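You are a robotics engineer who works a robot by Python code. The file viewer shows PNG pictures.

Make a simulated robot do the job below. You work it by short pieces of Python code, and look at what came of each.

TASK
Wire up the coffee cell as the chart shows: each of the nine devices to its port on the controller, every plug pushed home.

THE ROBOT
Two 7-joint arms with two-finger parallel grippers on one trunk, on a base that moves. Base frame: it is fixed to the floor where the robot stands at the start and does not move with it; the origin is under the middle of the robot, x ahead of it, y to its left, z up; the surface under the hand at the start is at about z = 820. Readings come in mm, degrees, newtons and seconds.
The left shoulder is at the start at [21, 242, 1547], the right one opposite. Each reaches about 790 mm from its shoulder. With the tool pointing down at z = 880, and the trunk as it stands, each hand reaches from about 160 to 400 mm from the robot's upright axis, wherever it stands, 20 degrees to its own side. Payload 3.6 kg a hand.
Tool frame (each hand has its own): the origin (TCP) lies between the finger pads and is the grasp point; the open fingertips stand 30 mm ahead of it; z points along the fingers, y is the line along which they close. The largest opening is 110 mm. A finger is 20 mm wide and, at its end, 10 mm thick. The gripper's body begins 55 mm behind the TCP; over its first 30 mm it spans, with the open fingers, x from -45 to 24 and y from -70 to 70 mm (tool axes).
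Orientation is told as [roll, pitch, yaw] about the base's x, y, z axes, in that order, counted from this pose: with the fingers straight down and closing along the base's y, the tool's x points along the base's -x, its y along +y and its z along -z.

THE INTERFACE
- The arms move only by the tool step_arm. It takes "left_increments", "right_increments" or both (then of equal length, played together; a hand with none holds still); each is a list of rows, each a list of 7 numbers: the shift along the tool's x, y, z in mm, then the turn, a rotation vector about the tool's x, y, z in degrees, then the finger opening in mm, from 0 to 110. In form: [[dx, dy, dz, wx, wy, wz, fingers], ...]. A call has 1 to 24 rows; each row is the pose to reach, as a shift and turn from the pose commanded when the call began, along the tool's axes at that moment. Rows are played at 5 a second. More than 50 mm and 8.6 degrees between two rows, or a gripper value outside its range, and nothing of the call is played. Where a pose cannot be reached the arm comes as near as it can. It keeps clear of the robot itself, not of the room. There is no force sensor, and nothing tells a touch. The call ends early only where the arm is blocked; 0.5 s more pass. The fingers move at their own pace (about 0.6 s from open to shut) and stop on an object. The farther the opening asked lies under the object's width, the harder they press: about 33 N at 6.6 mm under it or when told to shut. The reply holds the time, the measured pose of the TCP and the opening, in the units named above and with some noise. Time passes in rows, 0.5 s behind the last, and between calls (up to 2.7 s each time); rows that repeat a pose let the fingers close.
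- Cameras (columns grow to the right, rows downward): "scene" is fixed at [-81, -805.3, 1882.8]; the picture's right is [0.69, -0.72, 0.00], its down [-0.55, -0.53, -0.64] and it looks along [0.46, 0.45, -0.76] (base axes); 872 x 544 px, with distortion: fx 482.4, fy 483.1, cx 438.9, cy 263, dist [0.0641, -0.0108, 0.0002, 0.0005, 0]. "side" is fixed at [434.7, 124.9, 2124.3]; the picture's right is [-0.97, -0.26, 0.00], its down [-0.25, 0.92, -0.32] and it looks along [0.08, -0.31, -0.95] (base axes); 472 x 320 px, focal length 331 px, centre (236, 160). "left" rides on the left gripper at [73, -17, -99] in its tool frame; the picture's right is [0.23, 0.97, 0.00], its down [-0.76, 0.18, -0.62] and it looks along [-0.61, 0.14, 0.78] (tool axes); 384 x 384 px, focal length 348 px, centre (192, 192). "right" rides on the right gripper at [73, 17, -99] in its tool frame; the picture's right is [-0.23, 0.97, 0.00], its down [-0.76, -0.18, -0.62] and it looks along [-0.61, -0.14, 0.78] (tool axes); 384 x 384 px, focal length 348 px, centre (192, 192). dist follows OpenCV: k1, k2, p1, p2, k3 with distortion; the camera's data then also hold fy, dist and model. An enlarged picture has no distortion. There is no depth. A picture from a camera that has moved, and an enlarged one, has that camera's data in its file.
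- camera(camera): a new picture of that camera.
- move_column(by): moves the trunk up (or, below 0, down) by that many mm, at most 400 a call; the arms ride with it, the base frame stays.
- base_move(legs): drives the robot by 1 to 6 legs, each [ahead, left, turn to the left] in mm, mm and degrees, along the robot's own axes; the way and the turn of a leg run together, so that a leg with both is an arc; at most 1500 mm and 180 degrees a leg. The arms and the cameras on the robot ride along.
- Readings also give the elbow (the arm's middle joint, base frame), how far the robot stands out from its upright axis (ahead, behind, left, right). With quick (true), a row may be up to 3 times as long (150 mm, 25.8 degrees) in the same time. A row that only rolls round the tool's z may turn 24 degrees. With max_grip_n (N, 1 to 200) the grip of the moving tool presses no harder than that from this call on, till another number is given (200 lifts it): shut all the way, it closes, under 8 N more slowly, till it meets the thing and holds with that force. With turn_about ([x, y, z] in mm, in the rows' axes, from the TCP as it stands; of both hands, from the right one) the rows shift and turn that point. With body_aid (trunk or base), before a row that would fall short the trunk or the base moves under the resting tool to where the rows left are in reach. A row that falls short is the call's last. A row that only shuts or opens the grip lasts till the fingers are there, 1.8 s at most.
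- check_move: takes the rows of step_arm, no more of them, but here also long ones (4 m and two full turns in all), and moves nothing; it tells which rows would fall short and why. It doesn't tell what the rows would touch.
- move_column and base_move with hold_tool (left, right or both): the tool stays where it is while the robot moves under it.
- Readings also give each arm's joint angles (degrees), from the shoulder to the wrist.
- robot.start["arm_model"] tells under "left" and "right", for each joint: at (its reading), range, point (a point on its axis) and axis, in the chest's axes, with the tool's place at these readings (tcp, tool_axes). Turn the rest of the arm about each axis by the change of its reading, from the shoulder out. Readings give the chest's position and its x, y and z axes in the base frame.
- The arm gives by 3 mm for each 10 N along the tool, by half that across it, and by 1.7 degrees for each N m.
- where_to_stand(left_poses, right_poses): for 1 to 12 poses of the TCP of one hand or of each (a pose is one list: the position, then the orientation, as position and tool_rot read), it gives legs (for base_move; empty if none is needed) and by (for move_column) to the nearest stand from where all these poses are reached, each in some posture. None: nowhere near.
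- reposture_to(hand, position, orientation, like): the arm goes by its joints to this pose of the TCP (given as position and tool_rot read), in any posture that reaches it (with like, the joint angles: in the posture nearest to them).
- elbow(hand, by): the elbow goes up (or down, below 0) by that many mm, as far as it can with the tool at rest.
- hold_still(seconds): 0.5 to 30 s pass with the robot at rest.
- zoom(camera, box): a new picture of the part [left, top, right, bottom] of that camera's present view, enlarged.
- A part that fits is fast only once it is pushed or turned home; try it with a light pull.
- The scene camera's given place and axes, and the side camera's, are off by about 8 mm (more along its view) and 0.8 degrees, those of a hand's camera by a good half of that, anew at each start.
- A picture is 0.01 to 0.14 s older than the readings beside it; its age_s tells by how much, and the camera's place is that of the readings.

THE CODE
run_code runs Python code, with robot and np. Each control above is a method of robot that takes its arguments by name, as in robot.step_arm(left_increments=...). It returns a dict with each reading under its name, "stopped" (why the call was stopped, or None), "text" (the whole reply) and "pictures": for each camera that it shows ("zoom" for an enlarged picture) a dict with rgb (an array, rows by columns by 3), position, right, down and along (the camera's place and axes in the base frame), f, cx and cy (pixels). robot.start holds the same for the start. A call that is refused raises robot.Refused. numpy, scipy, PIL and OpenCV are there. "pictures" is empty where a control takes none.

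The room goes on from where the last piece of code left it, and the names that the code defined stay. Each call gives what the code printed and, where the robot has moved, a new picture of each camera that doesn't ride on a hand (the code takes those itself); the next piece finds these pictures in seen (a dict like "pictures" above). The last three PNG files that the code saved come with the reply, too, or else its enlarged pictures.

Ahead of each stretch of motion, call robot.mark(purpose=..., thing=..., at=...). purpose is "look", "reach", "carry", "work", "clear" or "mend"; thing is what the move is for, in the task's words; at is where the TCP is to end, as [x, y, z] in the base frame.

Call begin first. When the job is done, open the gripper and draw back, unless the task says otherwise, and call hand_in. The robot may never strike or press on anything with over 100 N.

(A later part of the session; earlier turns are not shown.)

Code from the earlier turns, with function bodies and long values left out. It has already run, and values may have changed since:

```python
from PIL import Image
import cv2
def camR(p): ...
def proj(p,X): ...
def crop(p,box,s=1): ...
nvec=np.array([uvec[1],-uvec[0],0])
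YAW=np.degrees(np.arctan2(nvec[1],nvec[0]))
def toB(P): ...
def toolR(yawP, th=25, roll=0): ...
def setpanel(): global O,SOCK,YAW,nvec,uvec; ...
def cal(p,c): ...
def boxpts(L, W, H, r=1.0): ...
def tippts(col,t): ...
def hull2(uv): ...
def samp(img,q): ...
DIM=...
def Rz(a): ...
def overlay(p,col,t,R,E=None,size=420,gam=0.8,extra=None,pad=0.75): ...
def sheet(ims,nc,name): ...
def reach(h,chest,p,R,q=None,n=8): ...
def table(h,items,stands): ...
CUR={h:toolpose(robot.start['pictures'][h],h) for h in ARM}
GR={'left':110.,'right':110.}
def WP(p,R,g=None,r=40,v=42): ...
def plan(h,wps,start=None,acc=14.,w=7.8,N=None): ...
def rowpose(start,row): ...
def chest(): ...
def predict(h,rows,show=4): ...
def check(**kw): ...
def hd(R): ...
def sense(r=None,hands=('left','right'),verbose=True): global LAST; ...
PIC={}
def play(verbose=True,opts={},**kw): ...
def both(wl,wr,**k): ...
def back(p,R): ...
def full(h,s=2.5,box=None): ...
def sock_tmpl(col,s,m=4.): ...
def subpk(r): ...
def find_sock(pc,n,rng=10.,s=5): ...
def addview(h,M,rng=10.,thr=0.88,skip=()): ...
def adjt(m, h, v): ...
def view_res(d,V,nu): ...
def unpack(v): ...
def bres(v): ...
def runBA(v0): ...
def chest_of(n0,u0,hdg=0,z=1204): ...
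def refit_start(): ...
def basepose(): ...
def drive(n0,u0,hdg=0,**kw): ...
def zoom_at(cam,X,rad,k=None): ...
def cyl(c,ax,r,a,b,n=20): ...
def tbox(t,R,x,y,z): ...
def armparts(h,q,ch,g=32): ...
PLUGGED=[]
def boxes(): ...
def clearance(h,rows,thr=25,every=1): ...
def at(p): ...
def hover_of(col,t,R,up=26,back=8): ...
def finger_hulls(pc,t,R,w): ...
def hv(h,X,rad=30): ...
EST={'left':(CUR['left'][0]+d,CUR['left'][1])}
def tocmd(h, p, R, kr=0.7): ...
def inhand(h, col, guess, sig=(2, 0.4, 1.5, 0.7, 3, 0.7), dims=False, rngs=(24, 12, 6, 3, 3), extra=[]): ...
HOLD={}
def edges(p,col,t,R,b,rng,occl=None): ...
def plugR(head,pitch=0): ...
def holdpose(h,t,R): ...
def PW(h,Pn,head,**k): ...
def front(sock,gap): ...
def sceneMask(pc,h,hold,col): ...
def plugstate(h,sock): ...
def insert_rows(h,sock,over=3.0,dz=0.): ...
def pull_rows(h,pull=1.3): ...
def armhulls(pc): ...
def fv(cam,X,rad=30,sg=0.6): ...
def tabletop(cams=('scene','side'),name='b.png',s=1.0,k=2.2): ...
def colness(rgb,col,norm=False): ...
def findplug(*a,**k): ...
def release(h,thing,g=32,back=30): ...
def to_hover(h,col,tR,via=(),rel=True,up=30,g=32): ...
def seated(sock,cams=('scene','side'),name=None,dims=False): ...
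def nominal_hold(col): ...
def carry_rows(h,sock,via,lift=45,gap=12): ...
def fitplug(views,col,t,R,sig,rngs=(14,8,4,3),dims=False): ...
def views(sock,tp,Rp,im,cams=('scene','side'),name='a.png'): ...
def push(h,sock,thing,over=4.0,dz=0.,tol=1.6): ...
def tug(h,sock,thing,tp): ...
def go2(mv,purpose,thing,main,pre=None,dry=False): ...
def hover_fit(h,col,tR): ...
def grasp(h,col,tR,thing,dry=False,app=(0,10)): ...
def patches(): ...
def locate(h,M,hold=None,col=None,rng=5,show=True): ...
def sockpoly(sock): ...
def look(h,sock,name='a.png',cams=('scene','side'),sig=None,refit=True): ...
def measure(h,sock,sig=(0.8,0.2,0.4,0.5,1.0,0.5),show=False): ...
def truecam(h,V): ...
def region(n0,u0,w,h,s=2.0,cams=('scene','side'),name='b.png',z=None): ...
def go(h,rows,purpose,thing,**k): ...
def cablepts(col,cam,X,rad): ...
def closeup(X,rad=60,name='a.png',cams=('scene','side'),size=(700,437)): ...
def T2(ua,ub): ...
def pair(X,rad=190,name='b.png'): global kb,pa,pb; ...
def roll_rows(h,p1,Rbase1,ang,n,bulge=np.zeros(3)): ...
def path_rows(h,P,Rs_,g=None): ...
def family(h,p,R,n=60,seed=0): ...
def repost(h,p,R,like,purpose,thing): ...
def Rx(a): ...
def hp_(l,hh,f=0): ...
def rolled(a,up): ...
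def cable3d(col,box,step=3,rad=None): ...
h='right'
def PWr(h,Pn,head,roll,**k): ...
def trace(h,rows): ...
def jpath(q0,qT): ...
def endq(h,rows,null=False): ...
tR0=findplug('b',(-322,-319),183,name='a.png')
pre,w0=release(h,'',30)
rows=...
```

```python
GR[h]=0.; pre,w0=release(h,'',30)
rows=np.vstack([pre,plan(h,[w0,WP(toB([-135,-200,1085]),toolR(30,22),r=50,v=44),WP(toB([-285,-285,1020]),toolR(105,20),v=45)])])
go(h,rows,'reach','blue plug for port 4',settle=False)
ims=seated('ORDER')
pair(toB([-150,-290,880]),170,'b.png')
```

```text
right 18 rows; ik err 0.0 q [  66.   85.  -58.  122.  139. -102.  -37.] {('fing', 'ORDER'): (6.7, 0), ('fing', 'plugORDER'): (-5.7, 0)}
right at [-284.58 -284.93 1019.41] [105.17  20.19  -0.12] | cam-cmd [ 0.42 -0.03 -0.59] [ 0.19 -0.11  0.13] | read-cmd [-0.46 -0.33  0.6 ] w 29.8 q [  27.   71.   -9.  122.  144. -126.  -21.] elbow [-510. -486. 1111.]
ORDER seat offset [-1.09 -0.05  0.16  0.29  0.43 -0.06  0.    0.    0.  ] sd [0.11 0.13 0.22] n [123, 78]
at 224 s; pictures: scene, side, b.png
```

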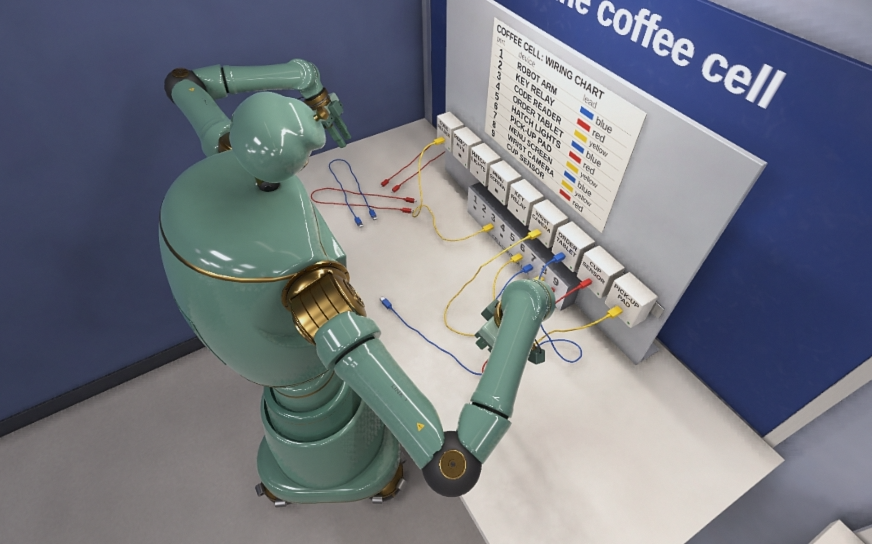

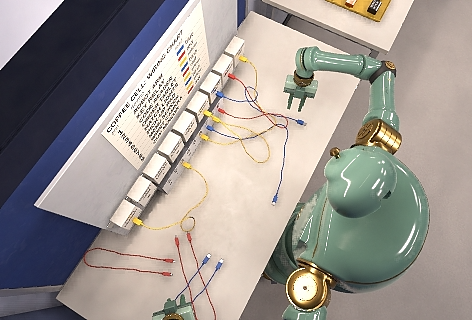

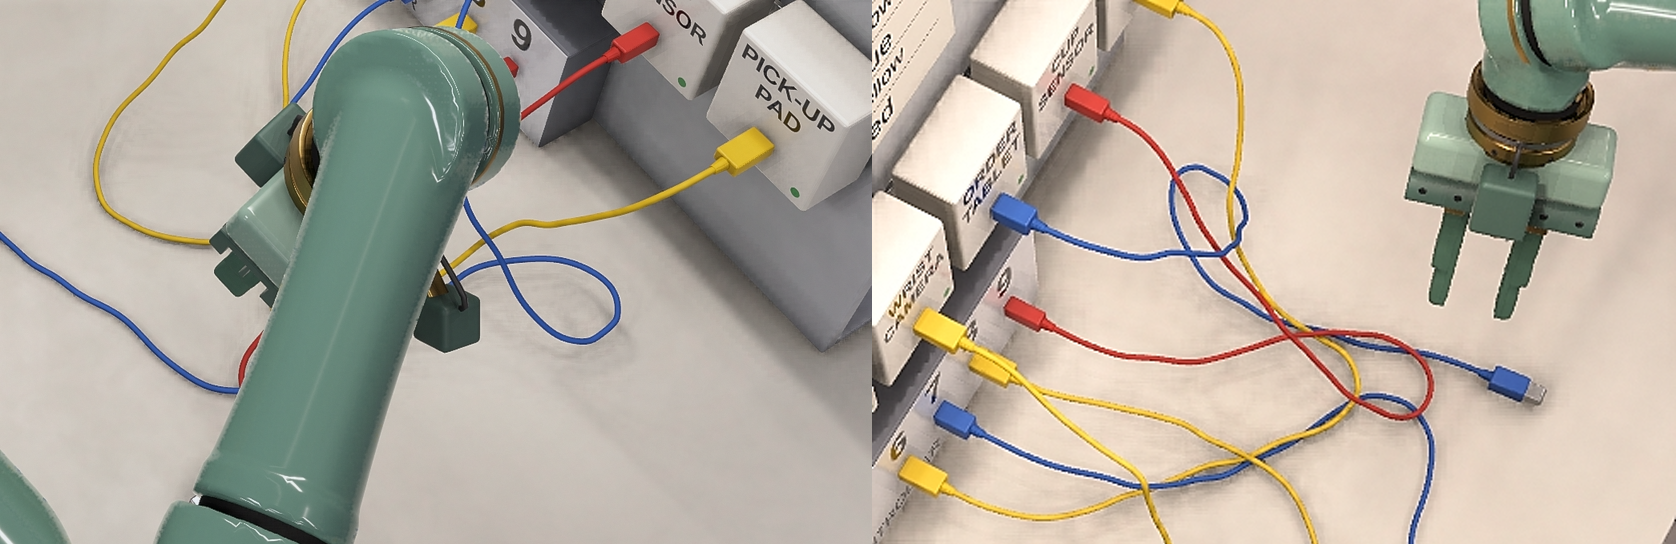

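```python
a=seated('ORDER',dims=[1.5,0.5,0.5]); b=seated('P7',dims=[1.5,0.5,0.5]); seated('P7')
ims=[]
for s_ in ('ORDER','P7'):
    for c in ('scene','side'):
        z=zoom_at(c,SOCK[s_],30); pc=cal(z,c); X=SOCK[s_]-nvec*6; uv=proj(pc,X); k=pc['f']*22/((X-pc['position'])@camR(pc)[2])
        ims.append(np.array(crop(z,[uv[0]-k,uv[1]-k,uv[0]-k+2*int(k),uv[1]-k+2*int(k)]).resize((420,420),Image.BICUBIC)))
sheet(a+b+ims,4,'a.png')
```

```text
ORDER seat offset [-1.02 -0.01  0.08  0.14  0.73  0.09  0.28  0.03  0.01] sd [0.14 0.13 0.23] n [124, 79]
P7 seat offset [ 0.08  0.19  0.11  0.18  0.27  0.24 -0.01 -0.23  0.15] sd [0.14 0.15 0.25] n [108, 70]
P7 seat offset [ 0.09  0.21  0.11  0.42  0.31  0.35 -0.   -0.   -0.  ] sd [0.12 0.15 0.25] n [109, 70]
at 224 s; pictures: a.png
```

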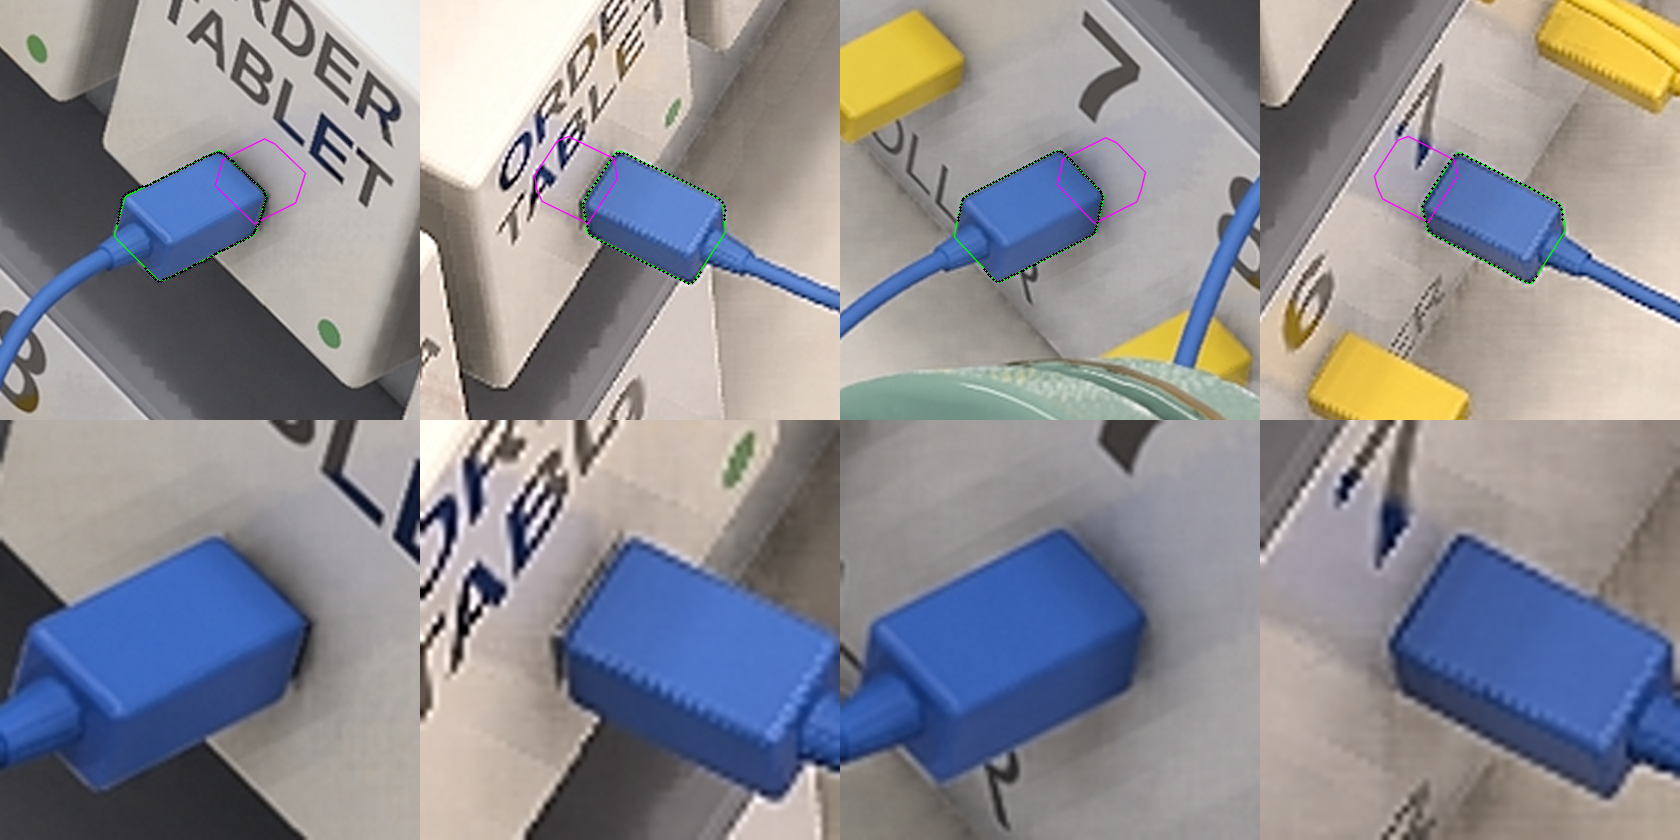

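```python
for s_ in PLUGGED: seated(s_)
rows=to_hover(h,'b',tR0,via=[],rel=False,up=35,g=30)
go(h,rows,'reach','blue plug for port 4',thr=40)
tR,im=hover_fit(h,'b',tR0); Image.fromarray(im).save('a.png')
region(-20,-120,380,400,2.2,name='b.png')
```

```text
P3 seat offset [-0.01 -0.19  0.4  -1.03 -0.66  0.21  0.   -0.    0.  ] sd [0.13 0.16 0.24] n [108, 82]
CODE seat offset [ 0.01  0.12 -0.1  -1.65 -1.27 -0.12  0.    0.    0.  ] sd [0.12 0.16 0.21] n [103, 99]
P6 seat offset [-0.16 -0.03  0.32 -0.52 -0.99  0.51  0.   -0.    0.  ] sd [0.12 0.15 0.25] n [116, 80]
PICK seat offset [-0.09  0.03  0.11 -0.44 -0.93 -0.13  0.    0.    0.  ] sd [0.11 0.09 0.2 ] n [140, 83]
P7 seat offset [ 0.1   0.21  0.11  0.37  0.32  0.33 -0.   -0.   -0.  ] sd [0.12 0.15 0.25] n [109, 70]
P9 seat offset [ 0.08 -0.11  0.01 -0.8   0.25 -0.33 -0.   -0.   -0.  ] sd [0.4  0.44 0.92] n [0, 67]
CUP seat offset [ 0.02  0.02 -0.16 -1.18 -0.45 -0.08 -0.   -0.    0.  ] sd [0.12 0.11 0.2 ] n [124, 75]
P8 seat offset [-0.07 -0.23  0.31 -0.6  -0.31  0.64 -0.   -0.   -0.  ] sd [0.17 0.21 0.33] n [38, 75]
WRIST seat offset [-0.07 -0.02  0.31  0.88 -0.41 -0.01  0.    0.    0.  ] sd [0.12 0.15 0.22] n [129, 88]
ORDER seat offset [-1.1  -0.05  0.17  0.26  0.36 -0.05  0.    0.    0.  ] sd [0.11 0.13 0.22] n [123, 78]
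right 15 rows; ik err 0.0 q [  64.   69.  -77.  109.  127. -119. -105.] {('fing', 'table'): (27.0, 13)}
right at [-302.73 -317.58  879.69] [-175.32   25.04   -0.3 ] | cam-cmd [-0.28  0.11  0.35] [ 0.24  0.   -0.21] | read-cmd [-0.17 -0.36 -0.03] w 29.8 q [  40.   63.  -46.  108.  132. -139.  -94.] elbow [-472. -456. 1076.]
hover fit (plug frame) [ 1.54  1.62 -0.76 -0.16 -0.19 -0.09] n [153] 0.22
at 227 s; pictures: scene, side, a.png, b.png
```

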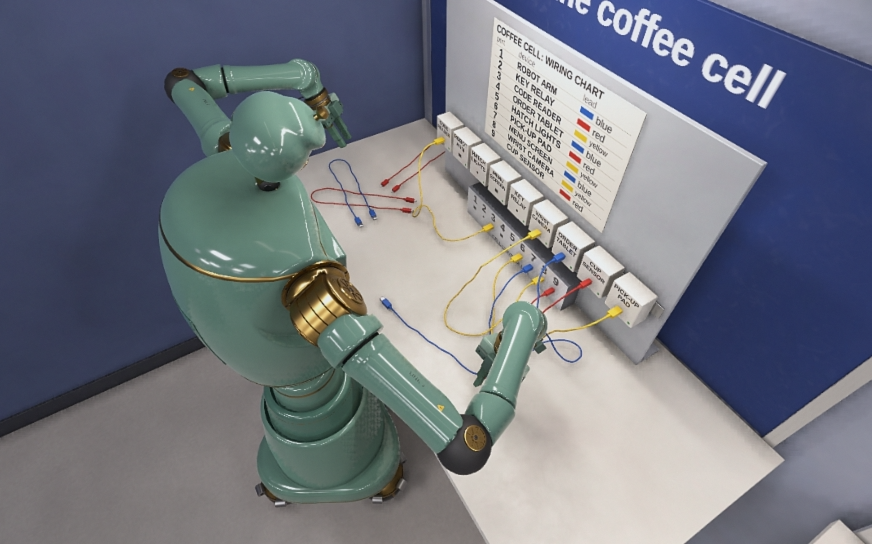

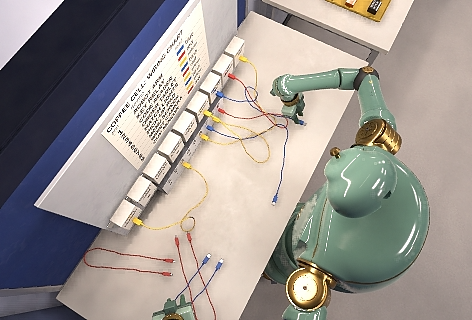

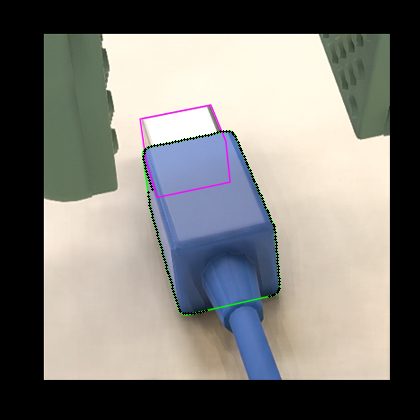

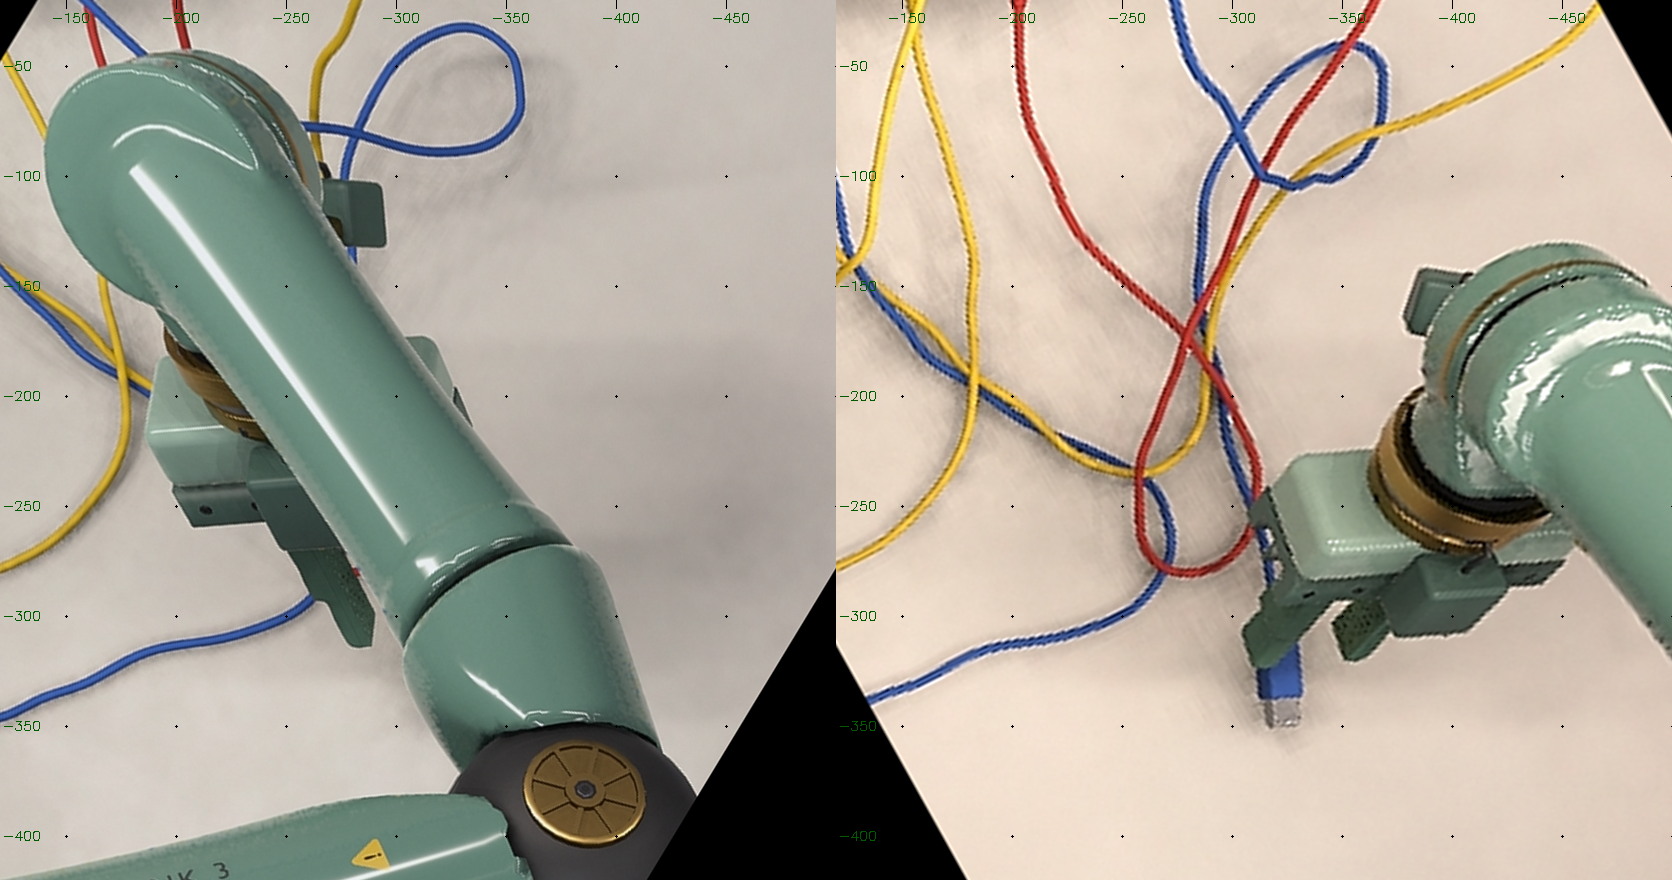

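```python
im=grasp(h,'b',tR,'blue plug for port 4')
wps=[PW(h,[-343,-335,845],186,r=15,v=20),PW(h,[-385,-385,865],188,r=35,v=34),PW(h,[-405,-365,985],165,r=60,v=44),PW(h,[-365,-150,1000],98,v=45)]
rows=plan(h,wps); go(h,rows,'carry','blue plug for port 4',settle=False)
pair(toB([-190,-230,880]),200,'b.png')
```

```text
right 6 rows; ik err 0.0 q [  52.   67.  -67.  107.  122. -119. -106.] {('fing', 'table'): (-0.6, 5)}
right at [-312.35 -319.05  851.82] [-175.11   24.89    0.42] | cam-cmd [-0.56  1.21  0.1 ] [-0.22 -0.04  0.25] | read-cmd [ 0.33  0.97 -1.02] w 14.1 q [  34.   62.  -44.  108.  125. -135.  -98.] elbow [-482. -456. 1063.]
hold vs nominal [-0.28 -0.04  1.03 -0.18 -0.66  0.17] n [38] 0.53
right 16 rows; ik err 39.0 q [ 45.  80. -36. 142. 130. -93.  -8.] {('fing', 'table'): (5.9, 0)}
right hand would fall short: row 15, 16 (row 15: joint 4 at its end (1 is at the shoulder); short by 13.0 mm and 4.0 degrees; the last pose is in reach with the trunk moved by 50.0 mm; with body_aid the robot looks for a place from which the rows are in reach)
Traceback (most recent call last):
  File "code131", line 4, in <module>
    rows=plan(h,wps); go(h,rows,'carry','blue plug for port 4',settle=False)
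                      ~~^^^^^^^^^^^^^^^^^^^^^^^^^^^^^^^^^^^^^^^^^^^^^^^^^^^^
  File "code63", line 3, in go
    def go(h,rows,purpose,thing,**k): return _go(h,rows,'mend' if MEND[0] else purpose,thing,**k)
                                             ~~~^^^^^^^^^^^^^^^^^^^^^^^^^^^^^^^^^^^^^^^^^^^^^^^^^
  File "code33", line 20, in go
    if 'every row is in reach' not in c: print(c); raise ValueError('not in reach')
                                                   ^^^^^^^^^^^^^^^^^^^^^^^^^^^^^^^^
ValueError: not in reach
at 229 s; pictures: scene, side, 1587_zoom.png
```

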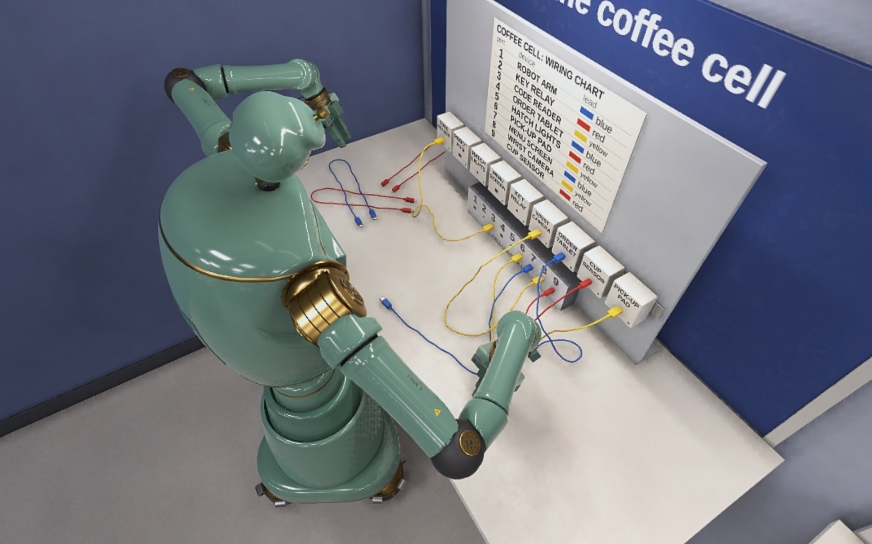

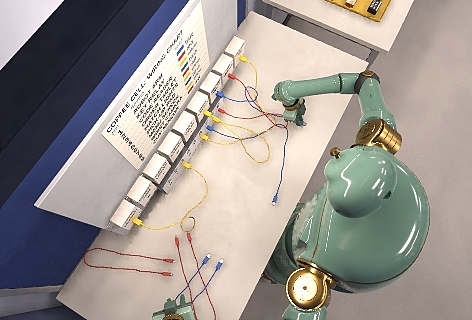

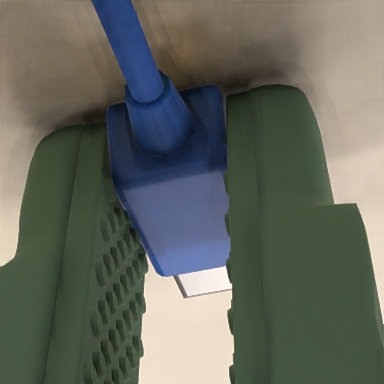

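```python
wps=[PW(h,[-343,-335,845],186,r=15,v=20),PW(h,[-385,-385,865],188,r=35,v=34),PW(h,[-390,-360,980],165,r=60,v=44),PW(h,[-315,-120,985],100,v=45)]
rows=plan(h,wps); go(h,rows,'carry','blue plug for port 4',settle=False)
pair(toB([-190,-230,880]),200,'b.png')
```

```text
right 16 rows; ik err 0.0 q [ 66.  68. -59. 137. 126. -95.  -7.] {('fing', 'table'): (5.7, 0)}
right at [-309.87 -145.06 1011.43] [99.94 24.45  0.26] | cam-cmd [0.82 0.97 0.59] [0.12 0.05 0.22] | read-cmd [ 1.91  0.81 -0.24] w 14.0 q [  50.   61.  -39.  136.  130. -109.    1.] elbow [-443. -455. 1092.]
at 232 s; pictures: scene, side, b.png
```

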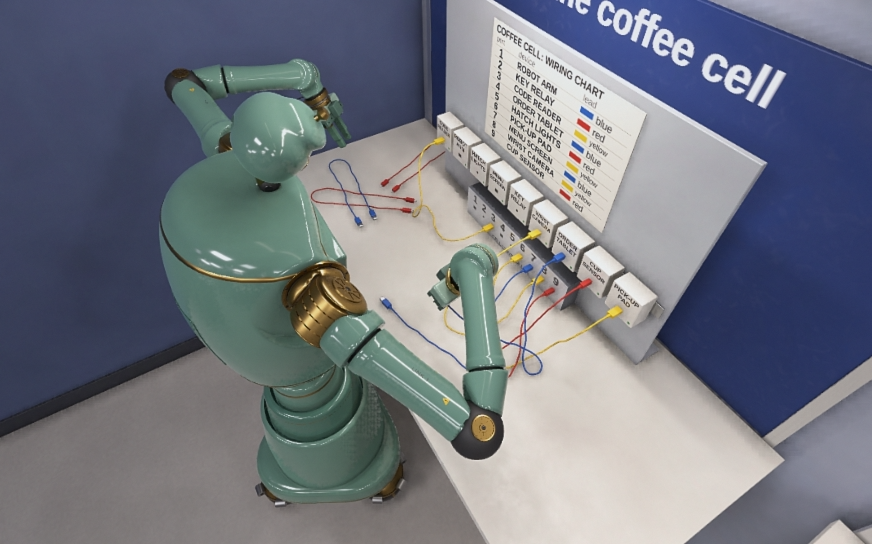

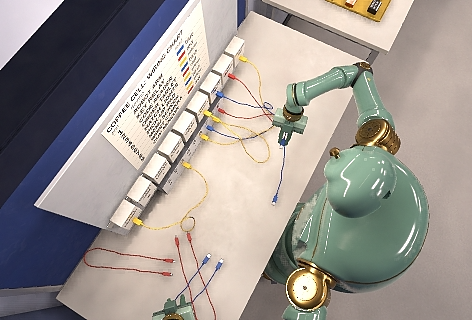

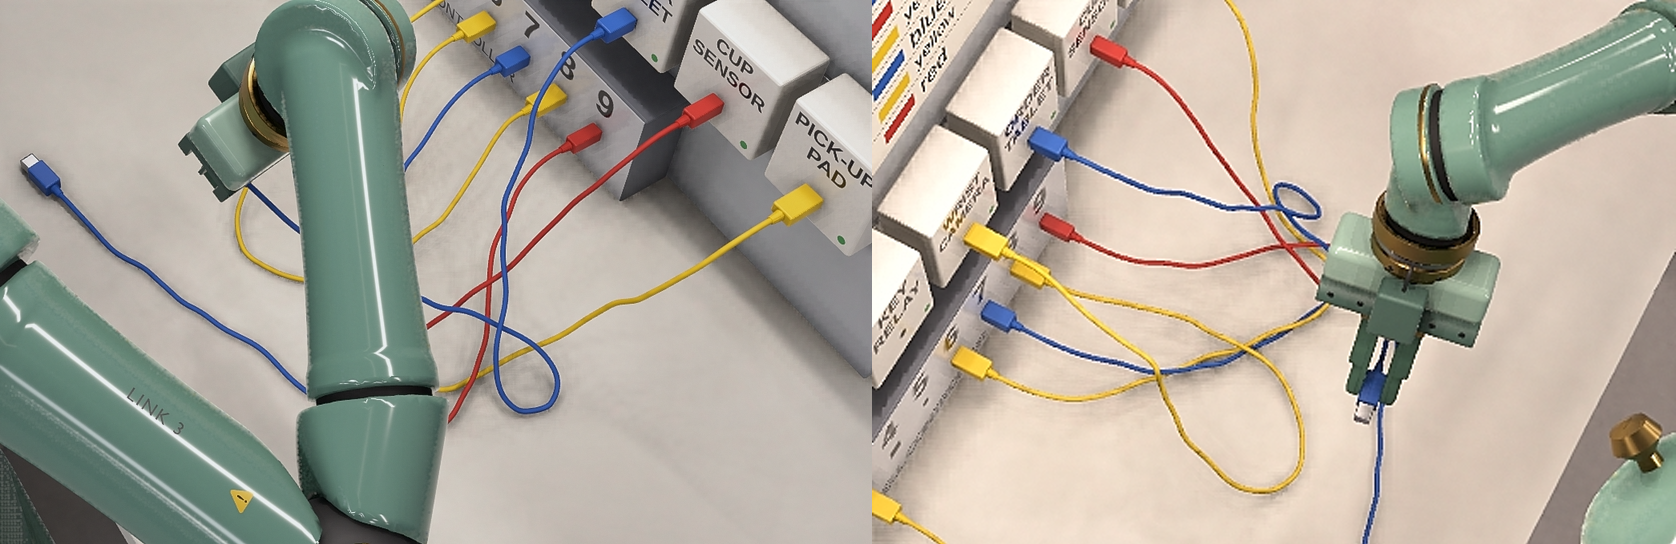

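```python
rows=carry_rows(h,'P4',[PW(h,[-240,20,960],50,r=60,v=45),PW(h,[-115,48,890],4,r=35,v=38)],lift=0)
go(h,rows,'carry','blue plug for port 4')
tp,Rp=look(h,'P4')
pair(toB([-170,-100,880]),200,'b.png')
```

```text
right 20 rows; ik err 0.0 q [ 75.   8. -80.  73.  73. -95.  95.] {}
right at [-51.29  46.05 896.35] [-0.21 24.19  0.2 ] | cam-cmd [0.65 1.72 0.28] [0.05 0.14 0.04] | read-cmd [ 0.01 -0.18 -0.67] w 14.0 q [  66.    5.  -67.   74.   65. -103.   91.] elbow [-298. -190. 1046.]
locate [('P2', 1.0), ('P3d', 0.99), ('P4d', 0.97), ('P6d', 0.99), ('txt0', 0.96), ('txt1', 0.96), ('txt2', 0.96), ('txt3', 0.97), ('txt5', 0.93)] shift(n,u,z) [-2.38 -1.44  1.36] [0.22 0.03 0.16] sd [0.17 0.12 0.13] res 1.3
in-hand change [-0.02  0.13 -0.17 -0.22 -0.36  0.22] n [39] med 0.42
P4 front-socket [-27.19  -1.01   1.01] tip [-14.19  -0.92   1.04] yaw,pitch(up),roll [ 0.43  0.13 -0.  ] | est-cmd [-2.18  0.38  1.65]
at 237 s; pictures: scene, side, a.png, b.png
```

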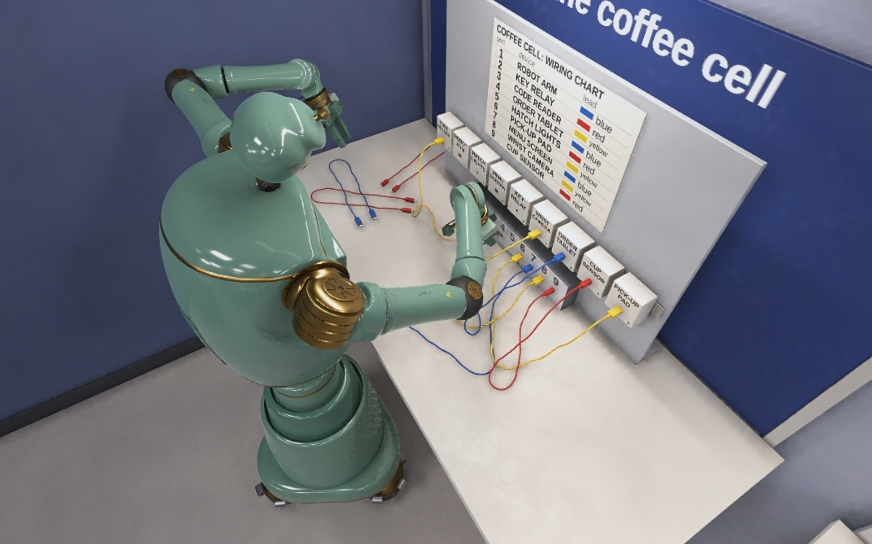

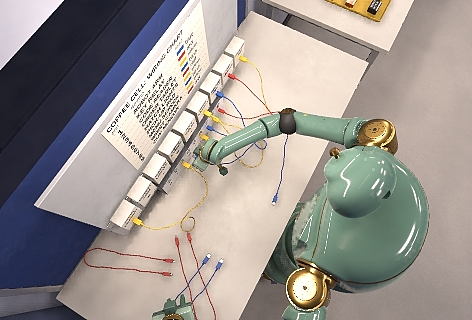

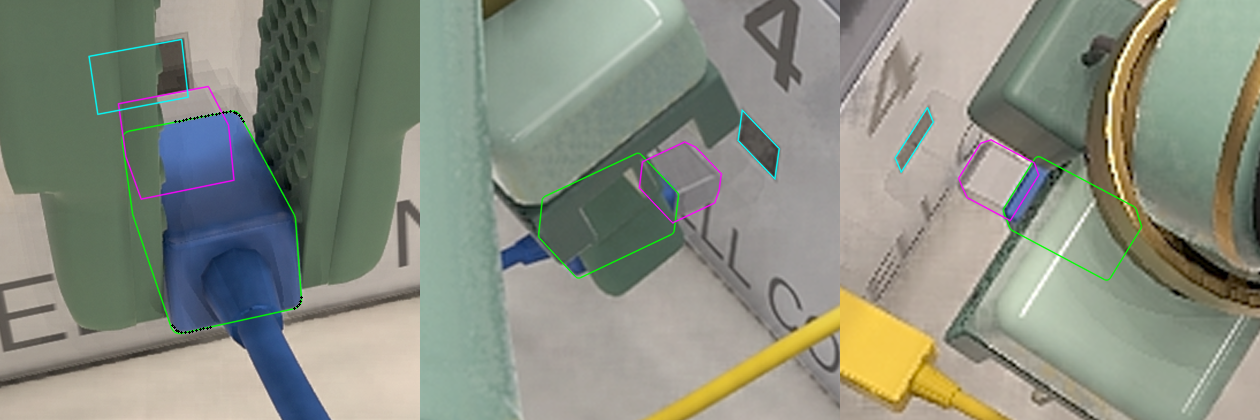

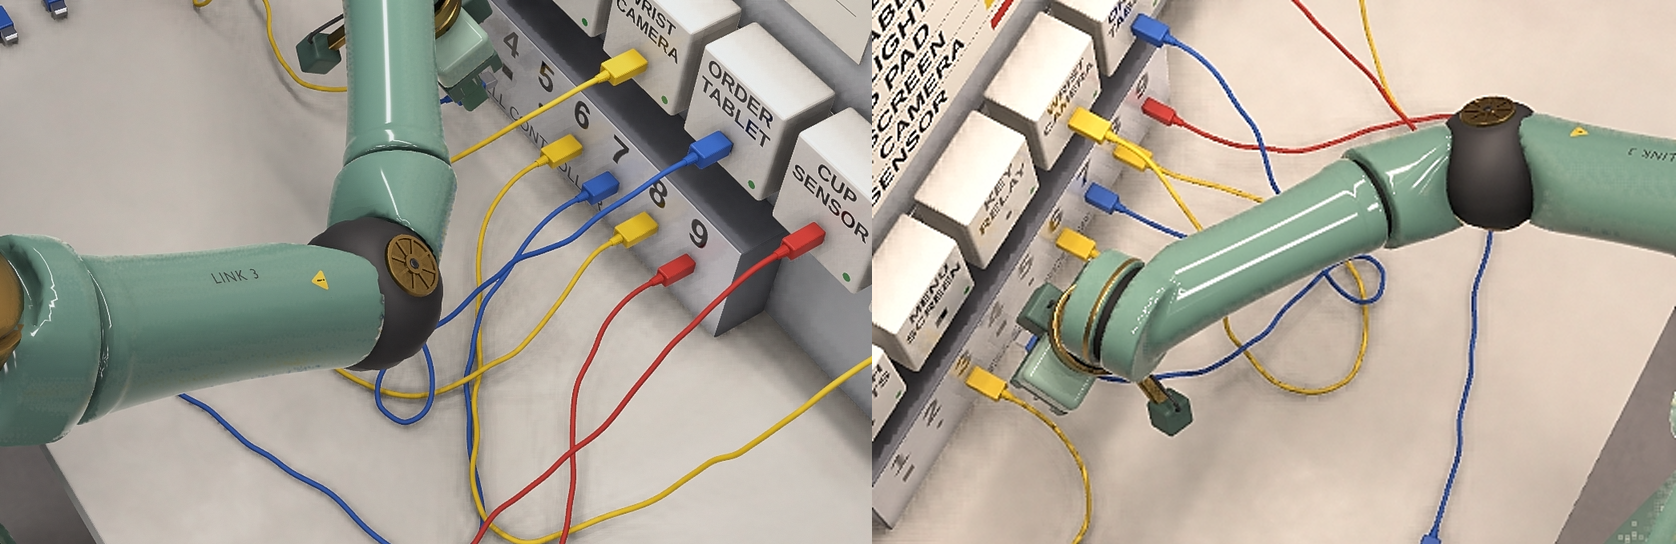

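```python
def tipviews(col,tp,Rp,name='a.png',cams=('scene','side'),size=800):
    ims=[]
    for c in cams:
        z=zoom_at(c,tp,30); pc=cal(z,c); X=tp+Rp[:,0]*4; uv=proj(pc,X); k=pc['f']*15/((X-pc['position'])@camR(pc)[2]); s=size/(2*k)
        M=np.array([[s,0,-(uv[0]-k)*s],[0,s,-(uv[1]-k)*s]]); M[:,2]+=0.5*s-0.5
        im=cv2.warpAffine(z['rgb'],M,(size,size),flags=cv2.INTER_CUBIC).copy()
        for P,cc in ((boxpts(*DIM[col]['b']),(0,255,0)),(tippts(*DIM[col]['t']) if True else None,(255,0,255))):
            H=hull2(proj(pc,tp+P@Rp.T)); H=((H-(uv-k))*s); cv2.polylines(im,[np.round(H*16).astype(np.int32)],True,cc,1,cv2.LINE_AA,4)
        for ax,cc in zip(range(3),((255,0,0),(0,160,0),(0,0,255))):
            d=(proj(pc,X+Rp[:,ax]*2)-uv)*s; cv2.arrowedLine(im,(70,70),(int(70+d[0]),int(70+d[1])),cc,2)
        ims.append(im)
    sheet(ims,len(ims),name)
```

```text
at 237 s; pictures: none, as the robot has not moved
```

```python
def tipviews(col,tp,Rp,name='a.png',cams=('scene','side'),size=800):
    ims=[]
    for c in cams:
        z=zoom_at(c,tp,30); pc=cal(z,c); im=overlay(pc,col,tp,Rp,None,size*2,pad=0.6,gam=1.0); X=tp+Rp[:,0]*4
        A=np.vstack([proj(pc,tp+boxpts(*DIM[col]['b'])@Rp.T),proj(pc,tp+tippts(col,DIM[col]['t'])@Rp.T)]); c0=(A.min(0)+A.max(0))/2; r=np.ptp(A,axis=0).max()*0.6; k=size/r
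        uv=proj(pc,X); cc_=((uv-c0)*k+size).astype(int); x0,y0=np.clip(cc_-size//2,0,size); im=im[y0:y0+size,x0:x0+size].copy()
        for ax,cc in zip(range(3),((255,0,0),(0,160,0),(0,0,255))):
            d=(proj(pc,X+Rp[:,ax]*2)-uv)*k; cv2.arrowedLine(im,(90,90),(int(90+d[0]),int(90+d[1])),cc,2)
        ims.append(im)
    sheet(ims,len(ims),name)
tipviews('b',tp,Rp)
```

```text
at 237 s; pictures: a.png
```

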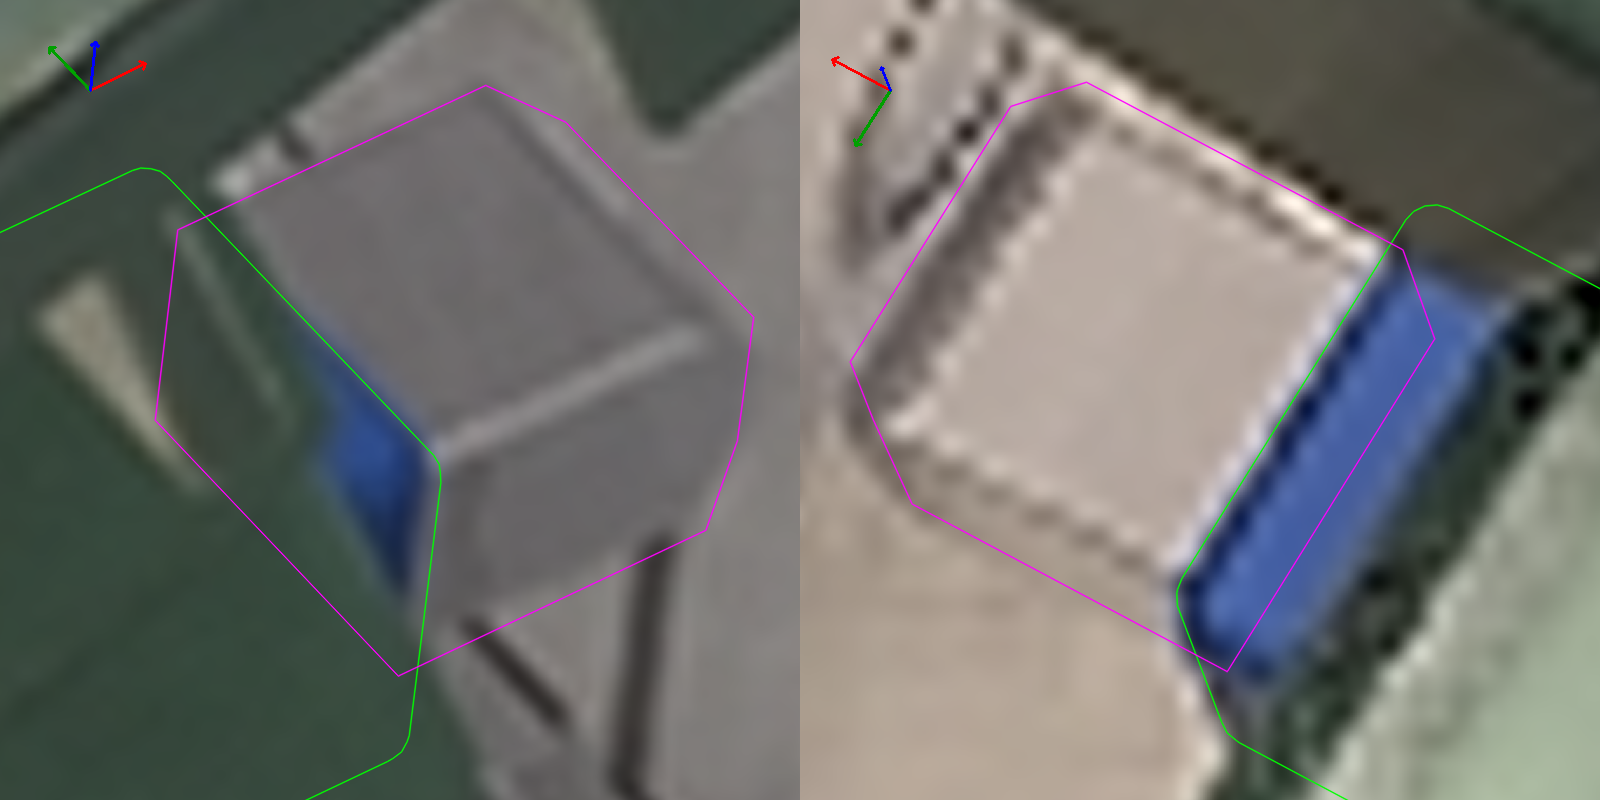

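```python
ok=push(h,'P4','blue plug into port 4',over=5.8,dz=-0.2)
tp,Rp=plugstate(h,'P4'); tipviews('b',tp,Rp,'b.png')
```

```text
right 9 rows; ik err 0.0 q [ 74.   3. -75.  61.  70. -91.  85.] {('fing', 'ctrl'): (-2.8, 8)}
in-hand change [ 0.09 -0.06  0.01  0.01 -0.22  0.13] n [38] med 0.4
P4 front-socket [ 0.65 -0.06  0.22] tip [13.65 -0.06  0.12] yaw,pitch(up),roll [-0.01 -0.44 -0.08] | est-cmd [-7.11  0.49  2.36]
arm gave [-4.94  0.11  0.71]
in-hand change [ 0.11 -0.06  0.01  0.01 -0.24  0.11] n [38] med 0.36
P4 front-socket [ 0.61 -0.06  0.21] tip [13.61 -0.08  0.24] yaw,pitch(up),roll [-0.07  0.14 -0.03] | est-cmd [-1.    0.37  1.39]
plug moved [-0.04 -0.   -0.01] arm gave [ 1.18 -0.01 -0.26]
FAST
P4 front-socket [ 0.49 -0.01  0.2 ] tip [13.49 -0.05  0.18] yaw,pitch(up),roll [-0.18 -0.11 -0.04] | est-cmd [-1.    0.37  1.39]
at 239 s; pictures: scene, side, a.png, b.png
```

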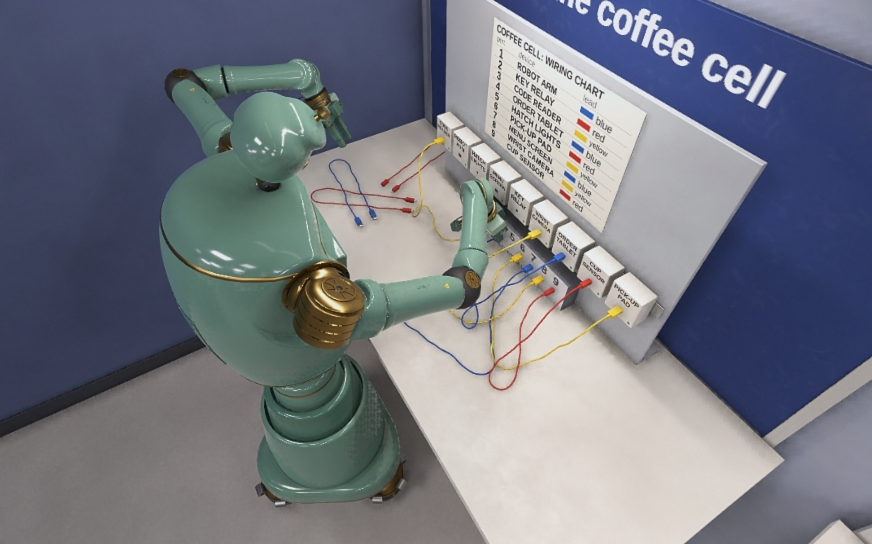

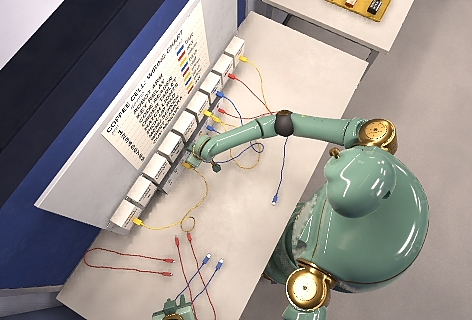

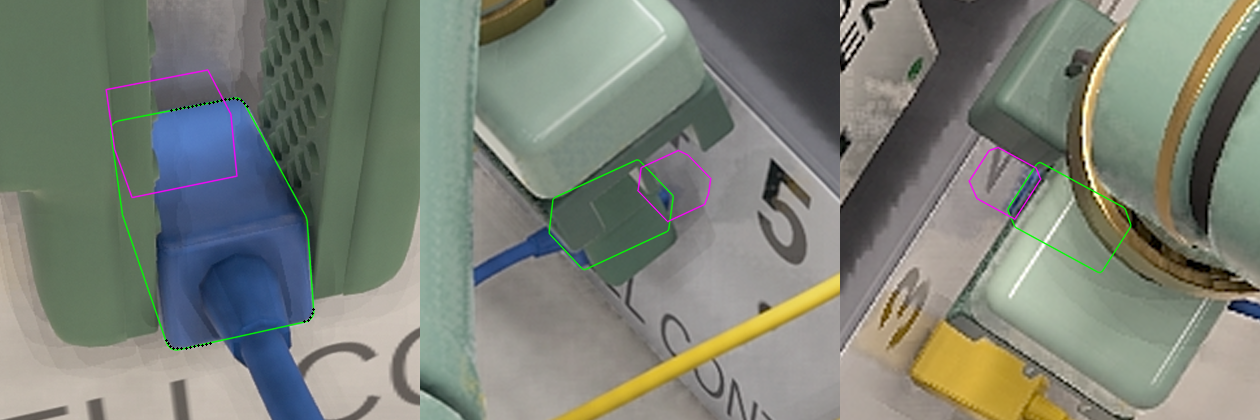

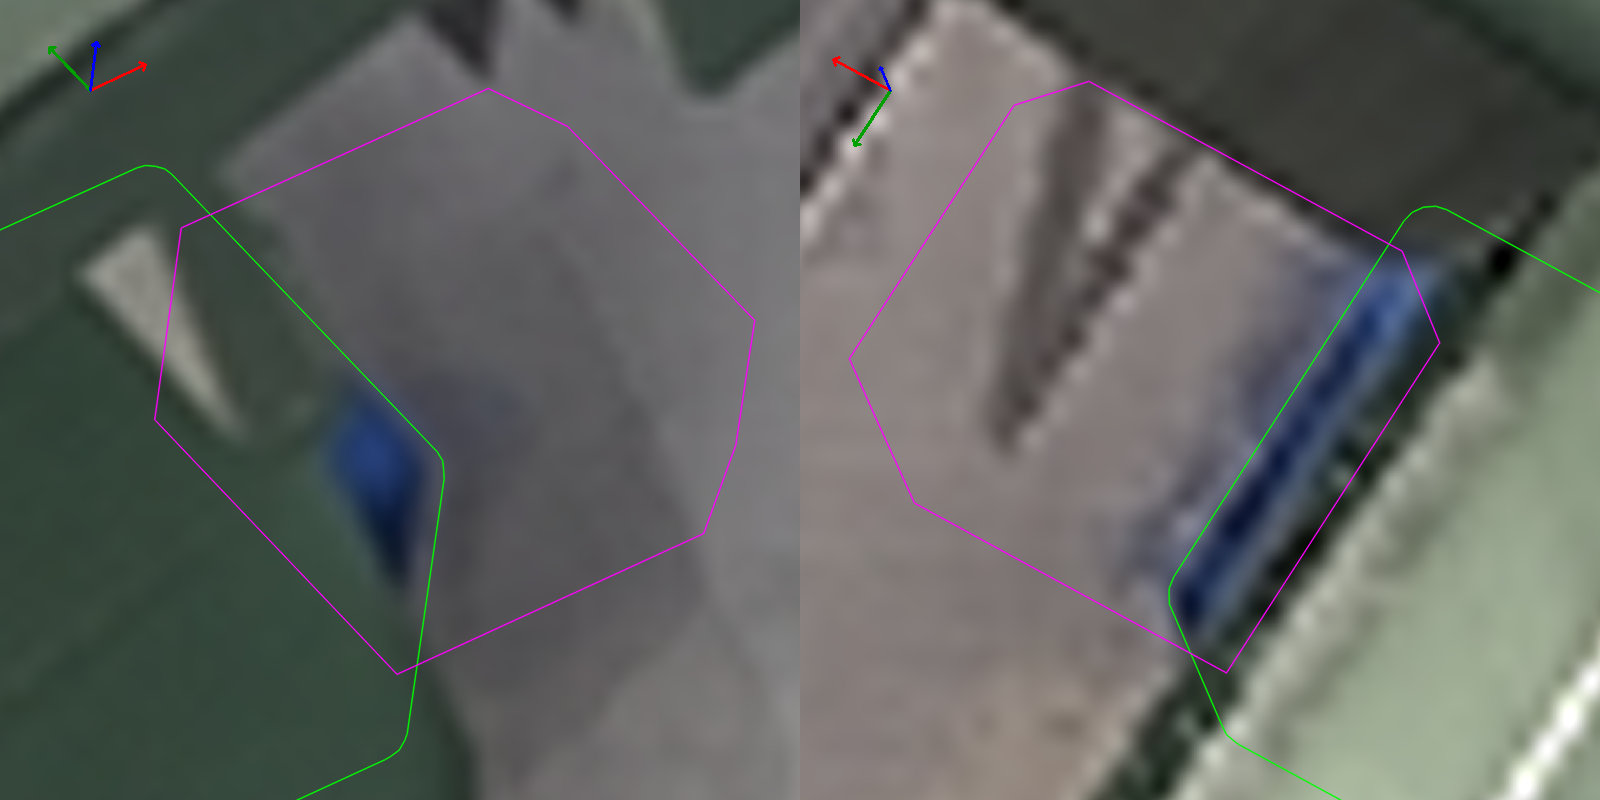

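```python
off=Rz(YAW)@np.array([-0.12,1.72,0.35])
Hn=nominal_hold('b'); HOLD[h]=Hn
gp,gR=holdpose(h,SOCK['ORDER']-nvec*2.6,plugR(0)); gp=gp-off
pre,w0=release(h,'',28)
wps=[w0,WP(toB([-115,25,1000]),toolR(0,25),r=50,v=44),WP(toB([-115,-110,1090]),toolR(0,25),r=50,v=44),WP(gp-gR[:,2]*45,gR,r=25,v=36),WP(gp,gR,v=16)]
rows=np.vstack([pre,plan(h,wps)])
go(h,rows,'reach','blue plug in the order tablet')
a=seated('P4')
HOLD[h]=(CUR[h][1].T@(SOCK['ORDER']-nvec*1.1-CUR[h][0]-Rz(YAW)@np.array([-1.5,0.9,1.5])),Hn[1])
M=full(h,2.5,[0,0,384,290]); EST[h]=locate(h,M,HOLD[h],'b')
print('plug in tool frame',EST[h][1].T@(SOCK['ORDER']-nvec*1.1-EST[h][0]),'nominal',Hn[0],hd(EST[h][1]))
sheet(a+[cv2.resize(PIC['right']['rgb'][::-1,::-1],(420,420))],3,'a.png')
```

```text
right 16 rows; ik err 0.0 q [ 88.  42. -75.  91.  94. -98.  78.] {('bump', 'MENU'): (13.0, 0), ('bump', 'KEY'): (13.3, 0), ('fing', 'ctrl'): (3.5, 0), ('fing', 'plugP3'): (11.9, 0), ('fing', 'plugP4'): (-5.9, 0), ('fing', 'ORDER'): (8.2, 15), ('fing', 'plugORDER'): (-5.9, 15)}
right at [ -28.25 -185.15 1030.88] [ 0.1  24.85 -0.13] | cam-cmd [ 1.4  -0.19 -0.6 ] [-0.08  0.17  0.05] | read-cmd [ 0.75  0.29 -1.48] w 27.9 q [  67.   32.  -42.   91.   87. -122.   78.] elbow [-321. -337. 1079.]
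P4 seat offset [ 0.05 -0.02  0.34 -1.21  0.35 -0.05 -0.   -0.   -0.  ] sd [0.13 0.17 0.26] n [103, 73]
locate [('WRISTled', 0.99), ('WRISTt2', 0.99), ('ORDERt2', 0.98), ('CUPt1', 0.99), ('CUPt2', 0.99), ('P8d', 0.97), ('P9d', 0.98)] shift(n,u,z) [-2.03  0.88  1.63] [0.27 0.19 0.08] sd [0.12 0.11 0.05] res 1.5
plug in tool frame [-15.2    0.57  36.92] nominal [-13.41   0.    35.56] [ 0.08 24.6   0.1 ]
at 243 s; pictures: scene, side, a.png
```

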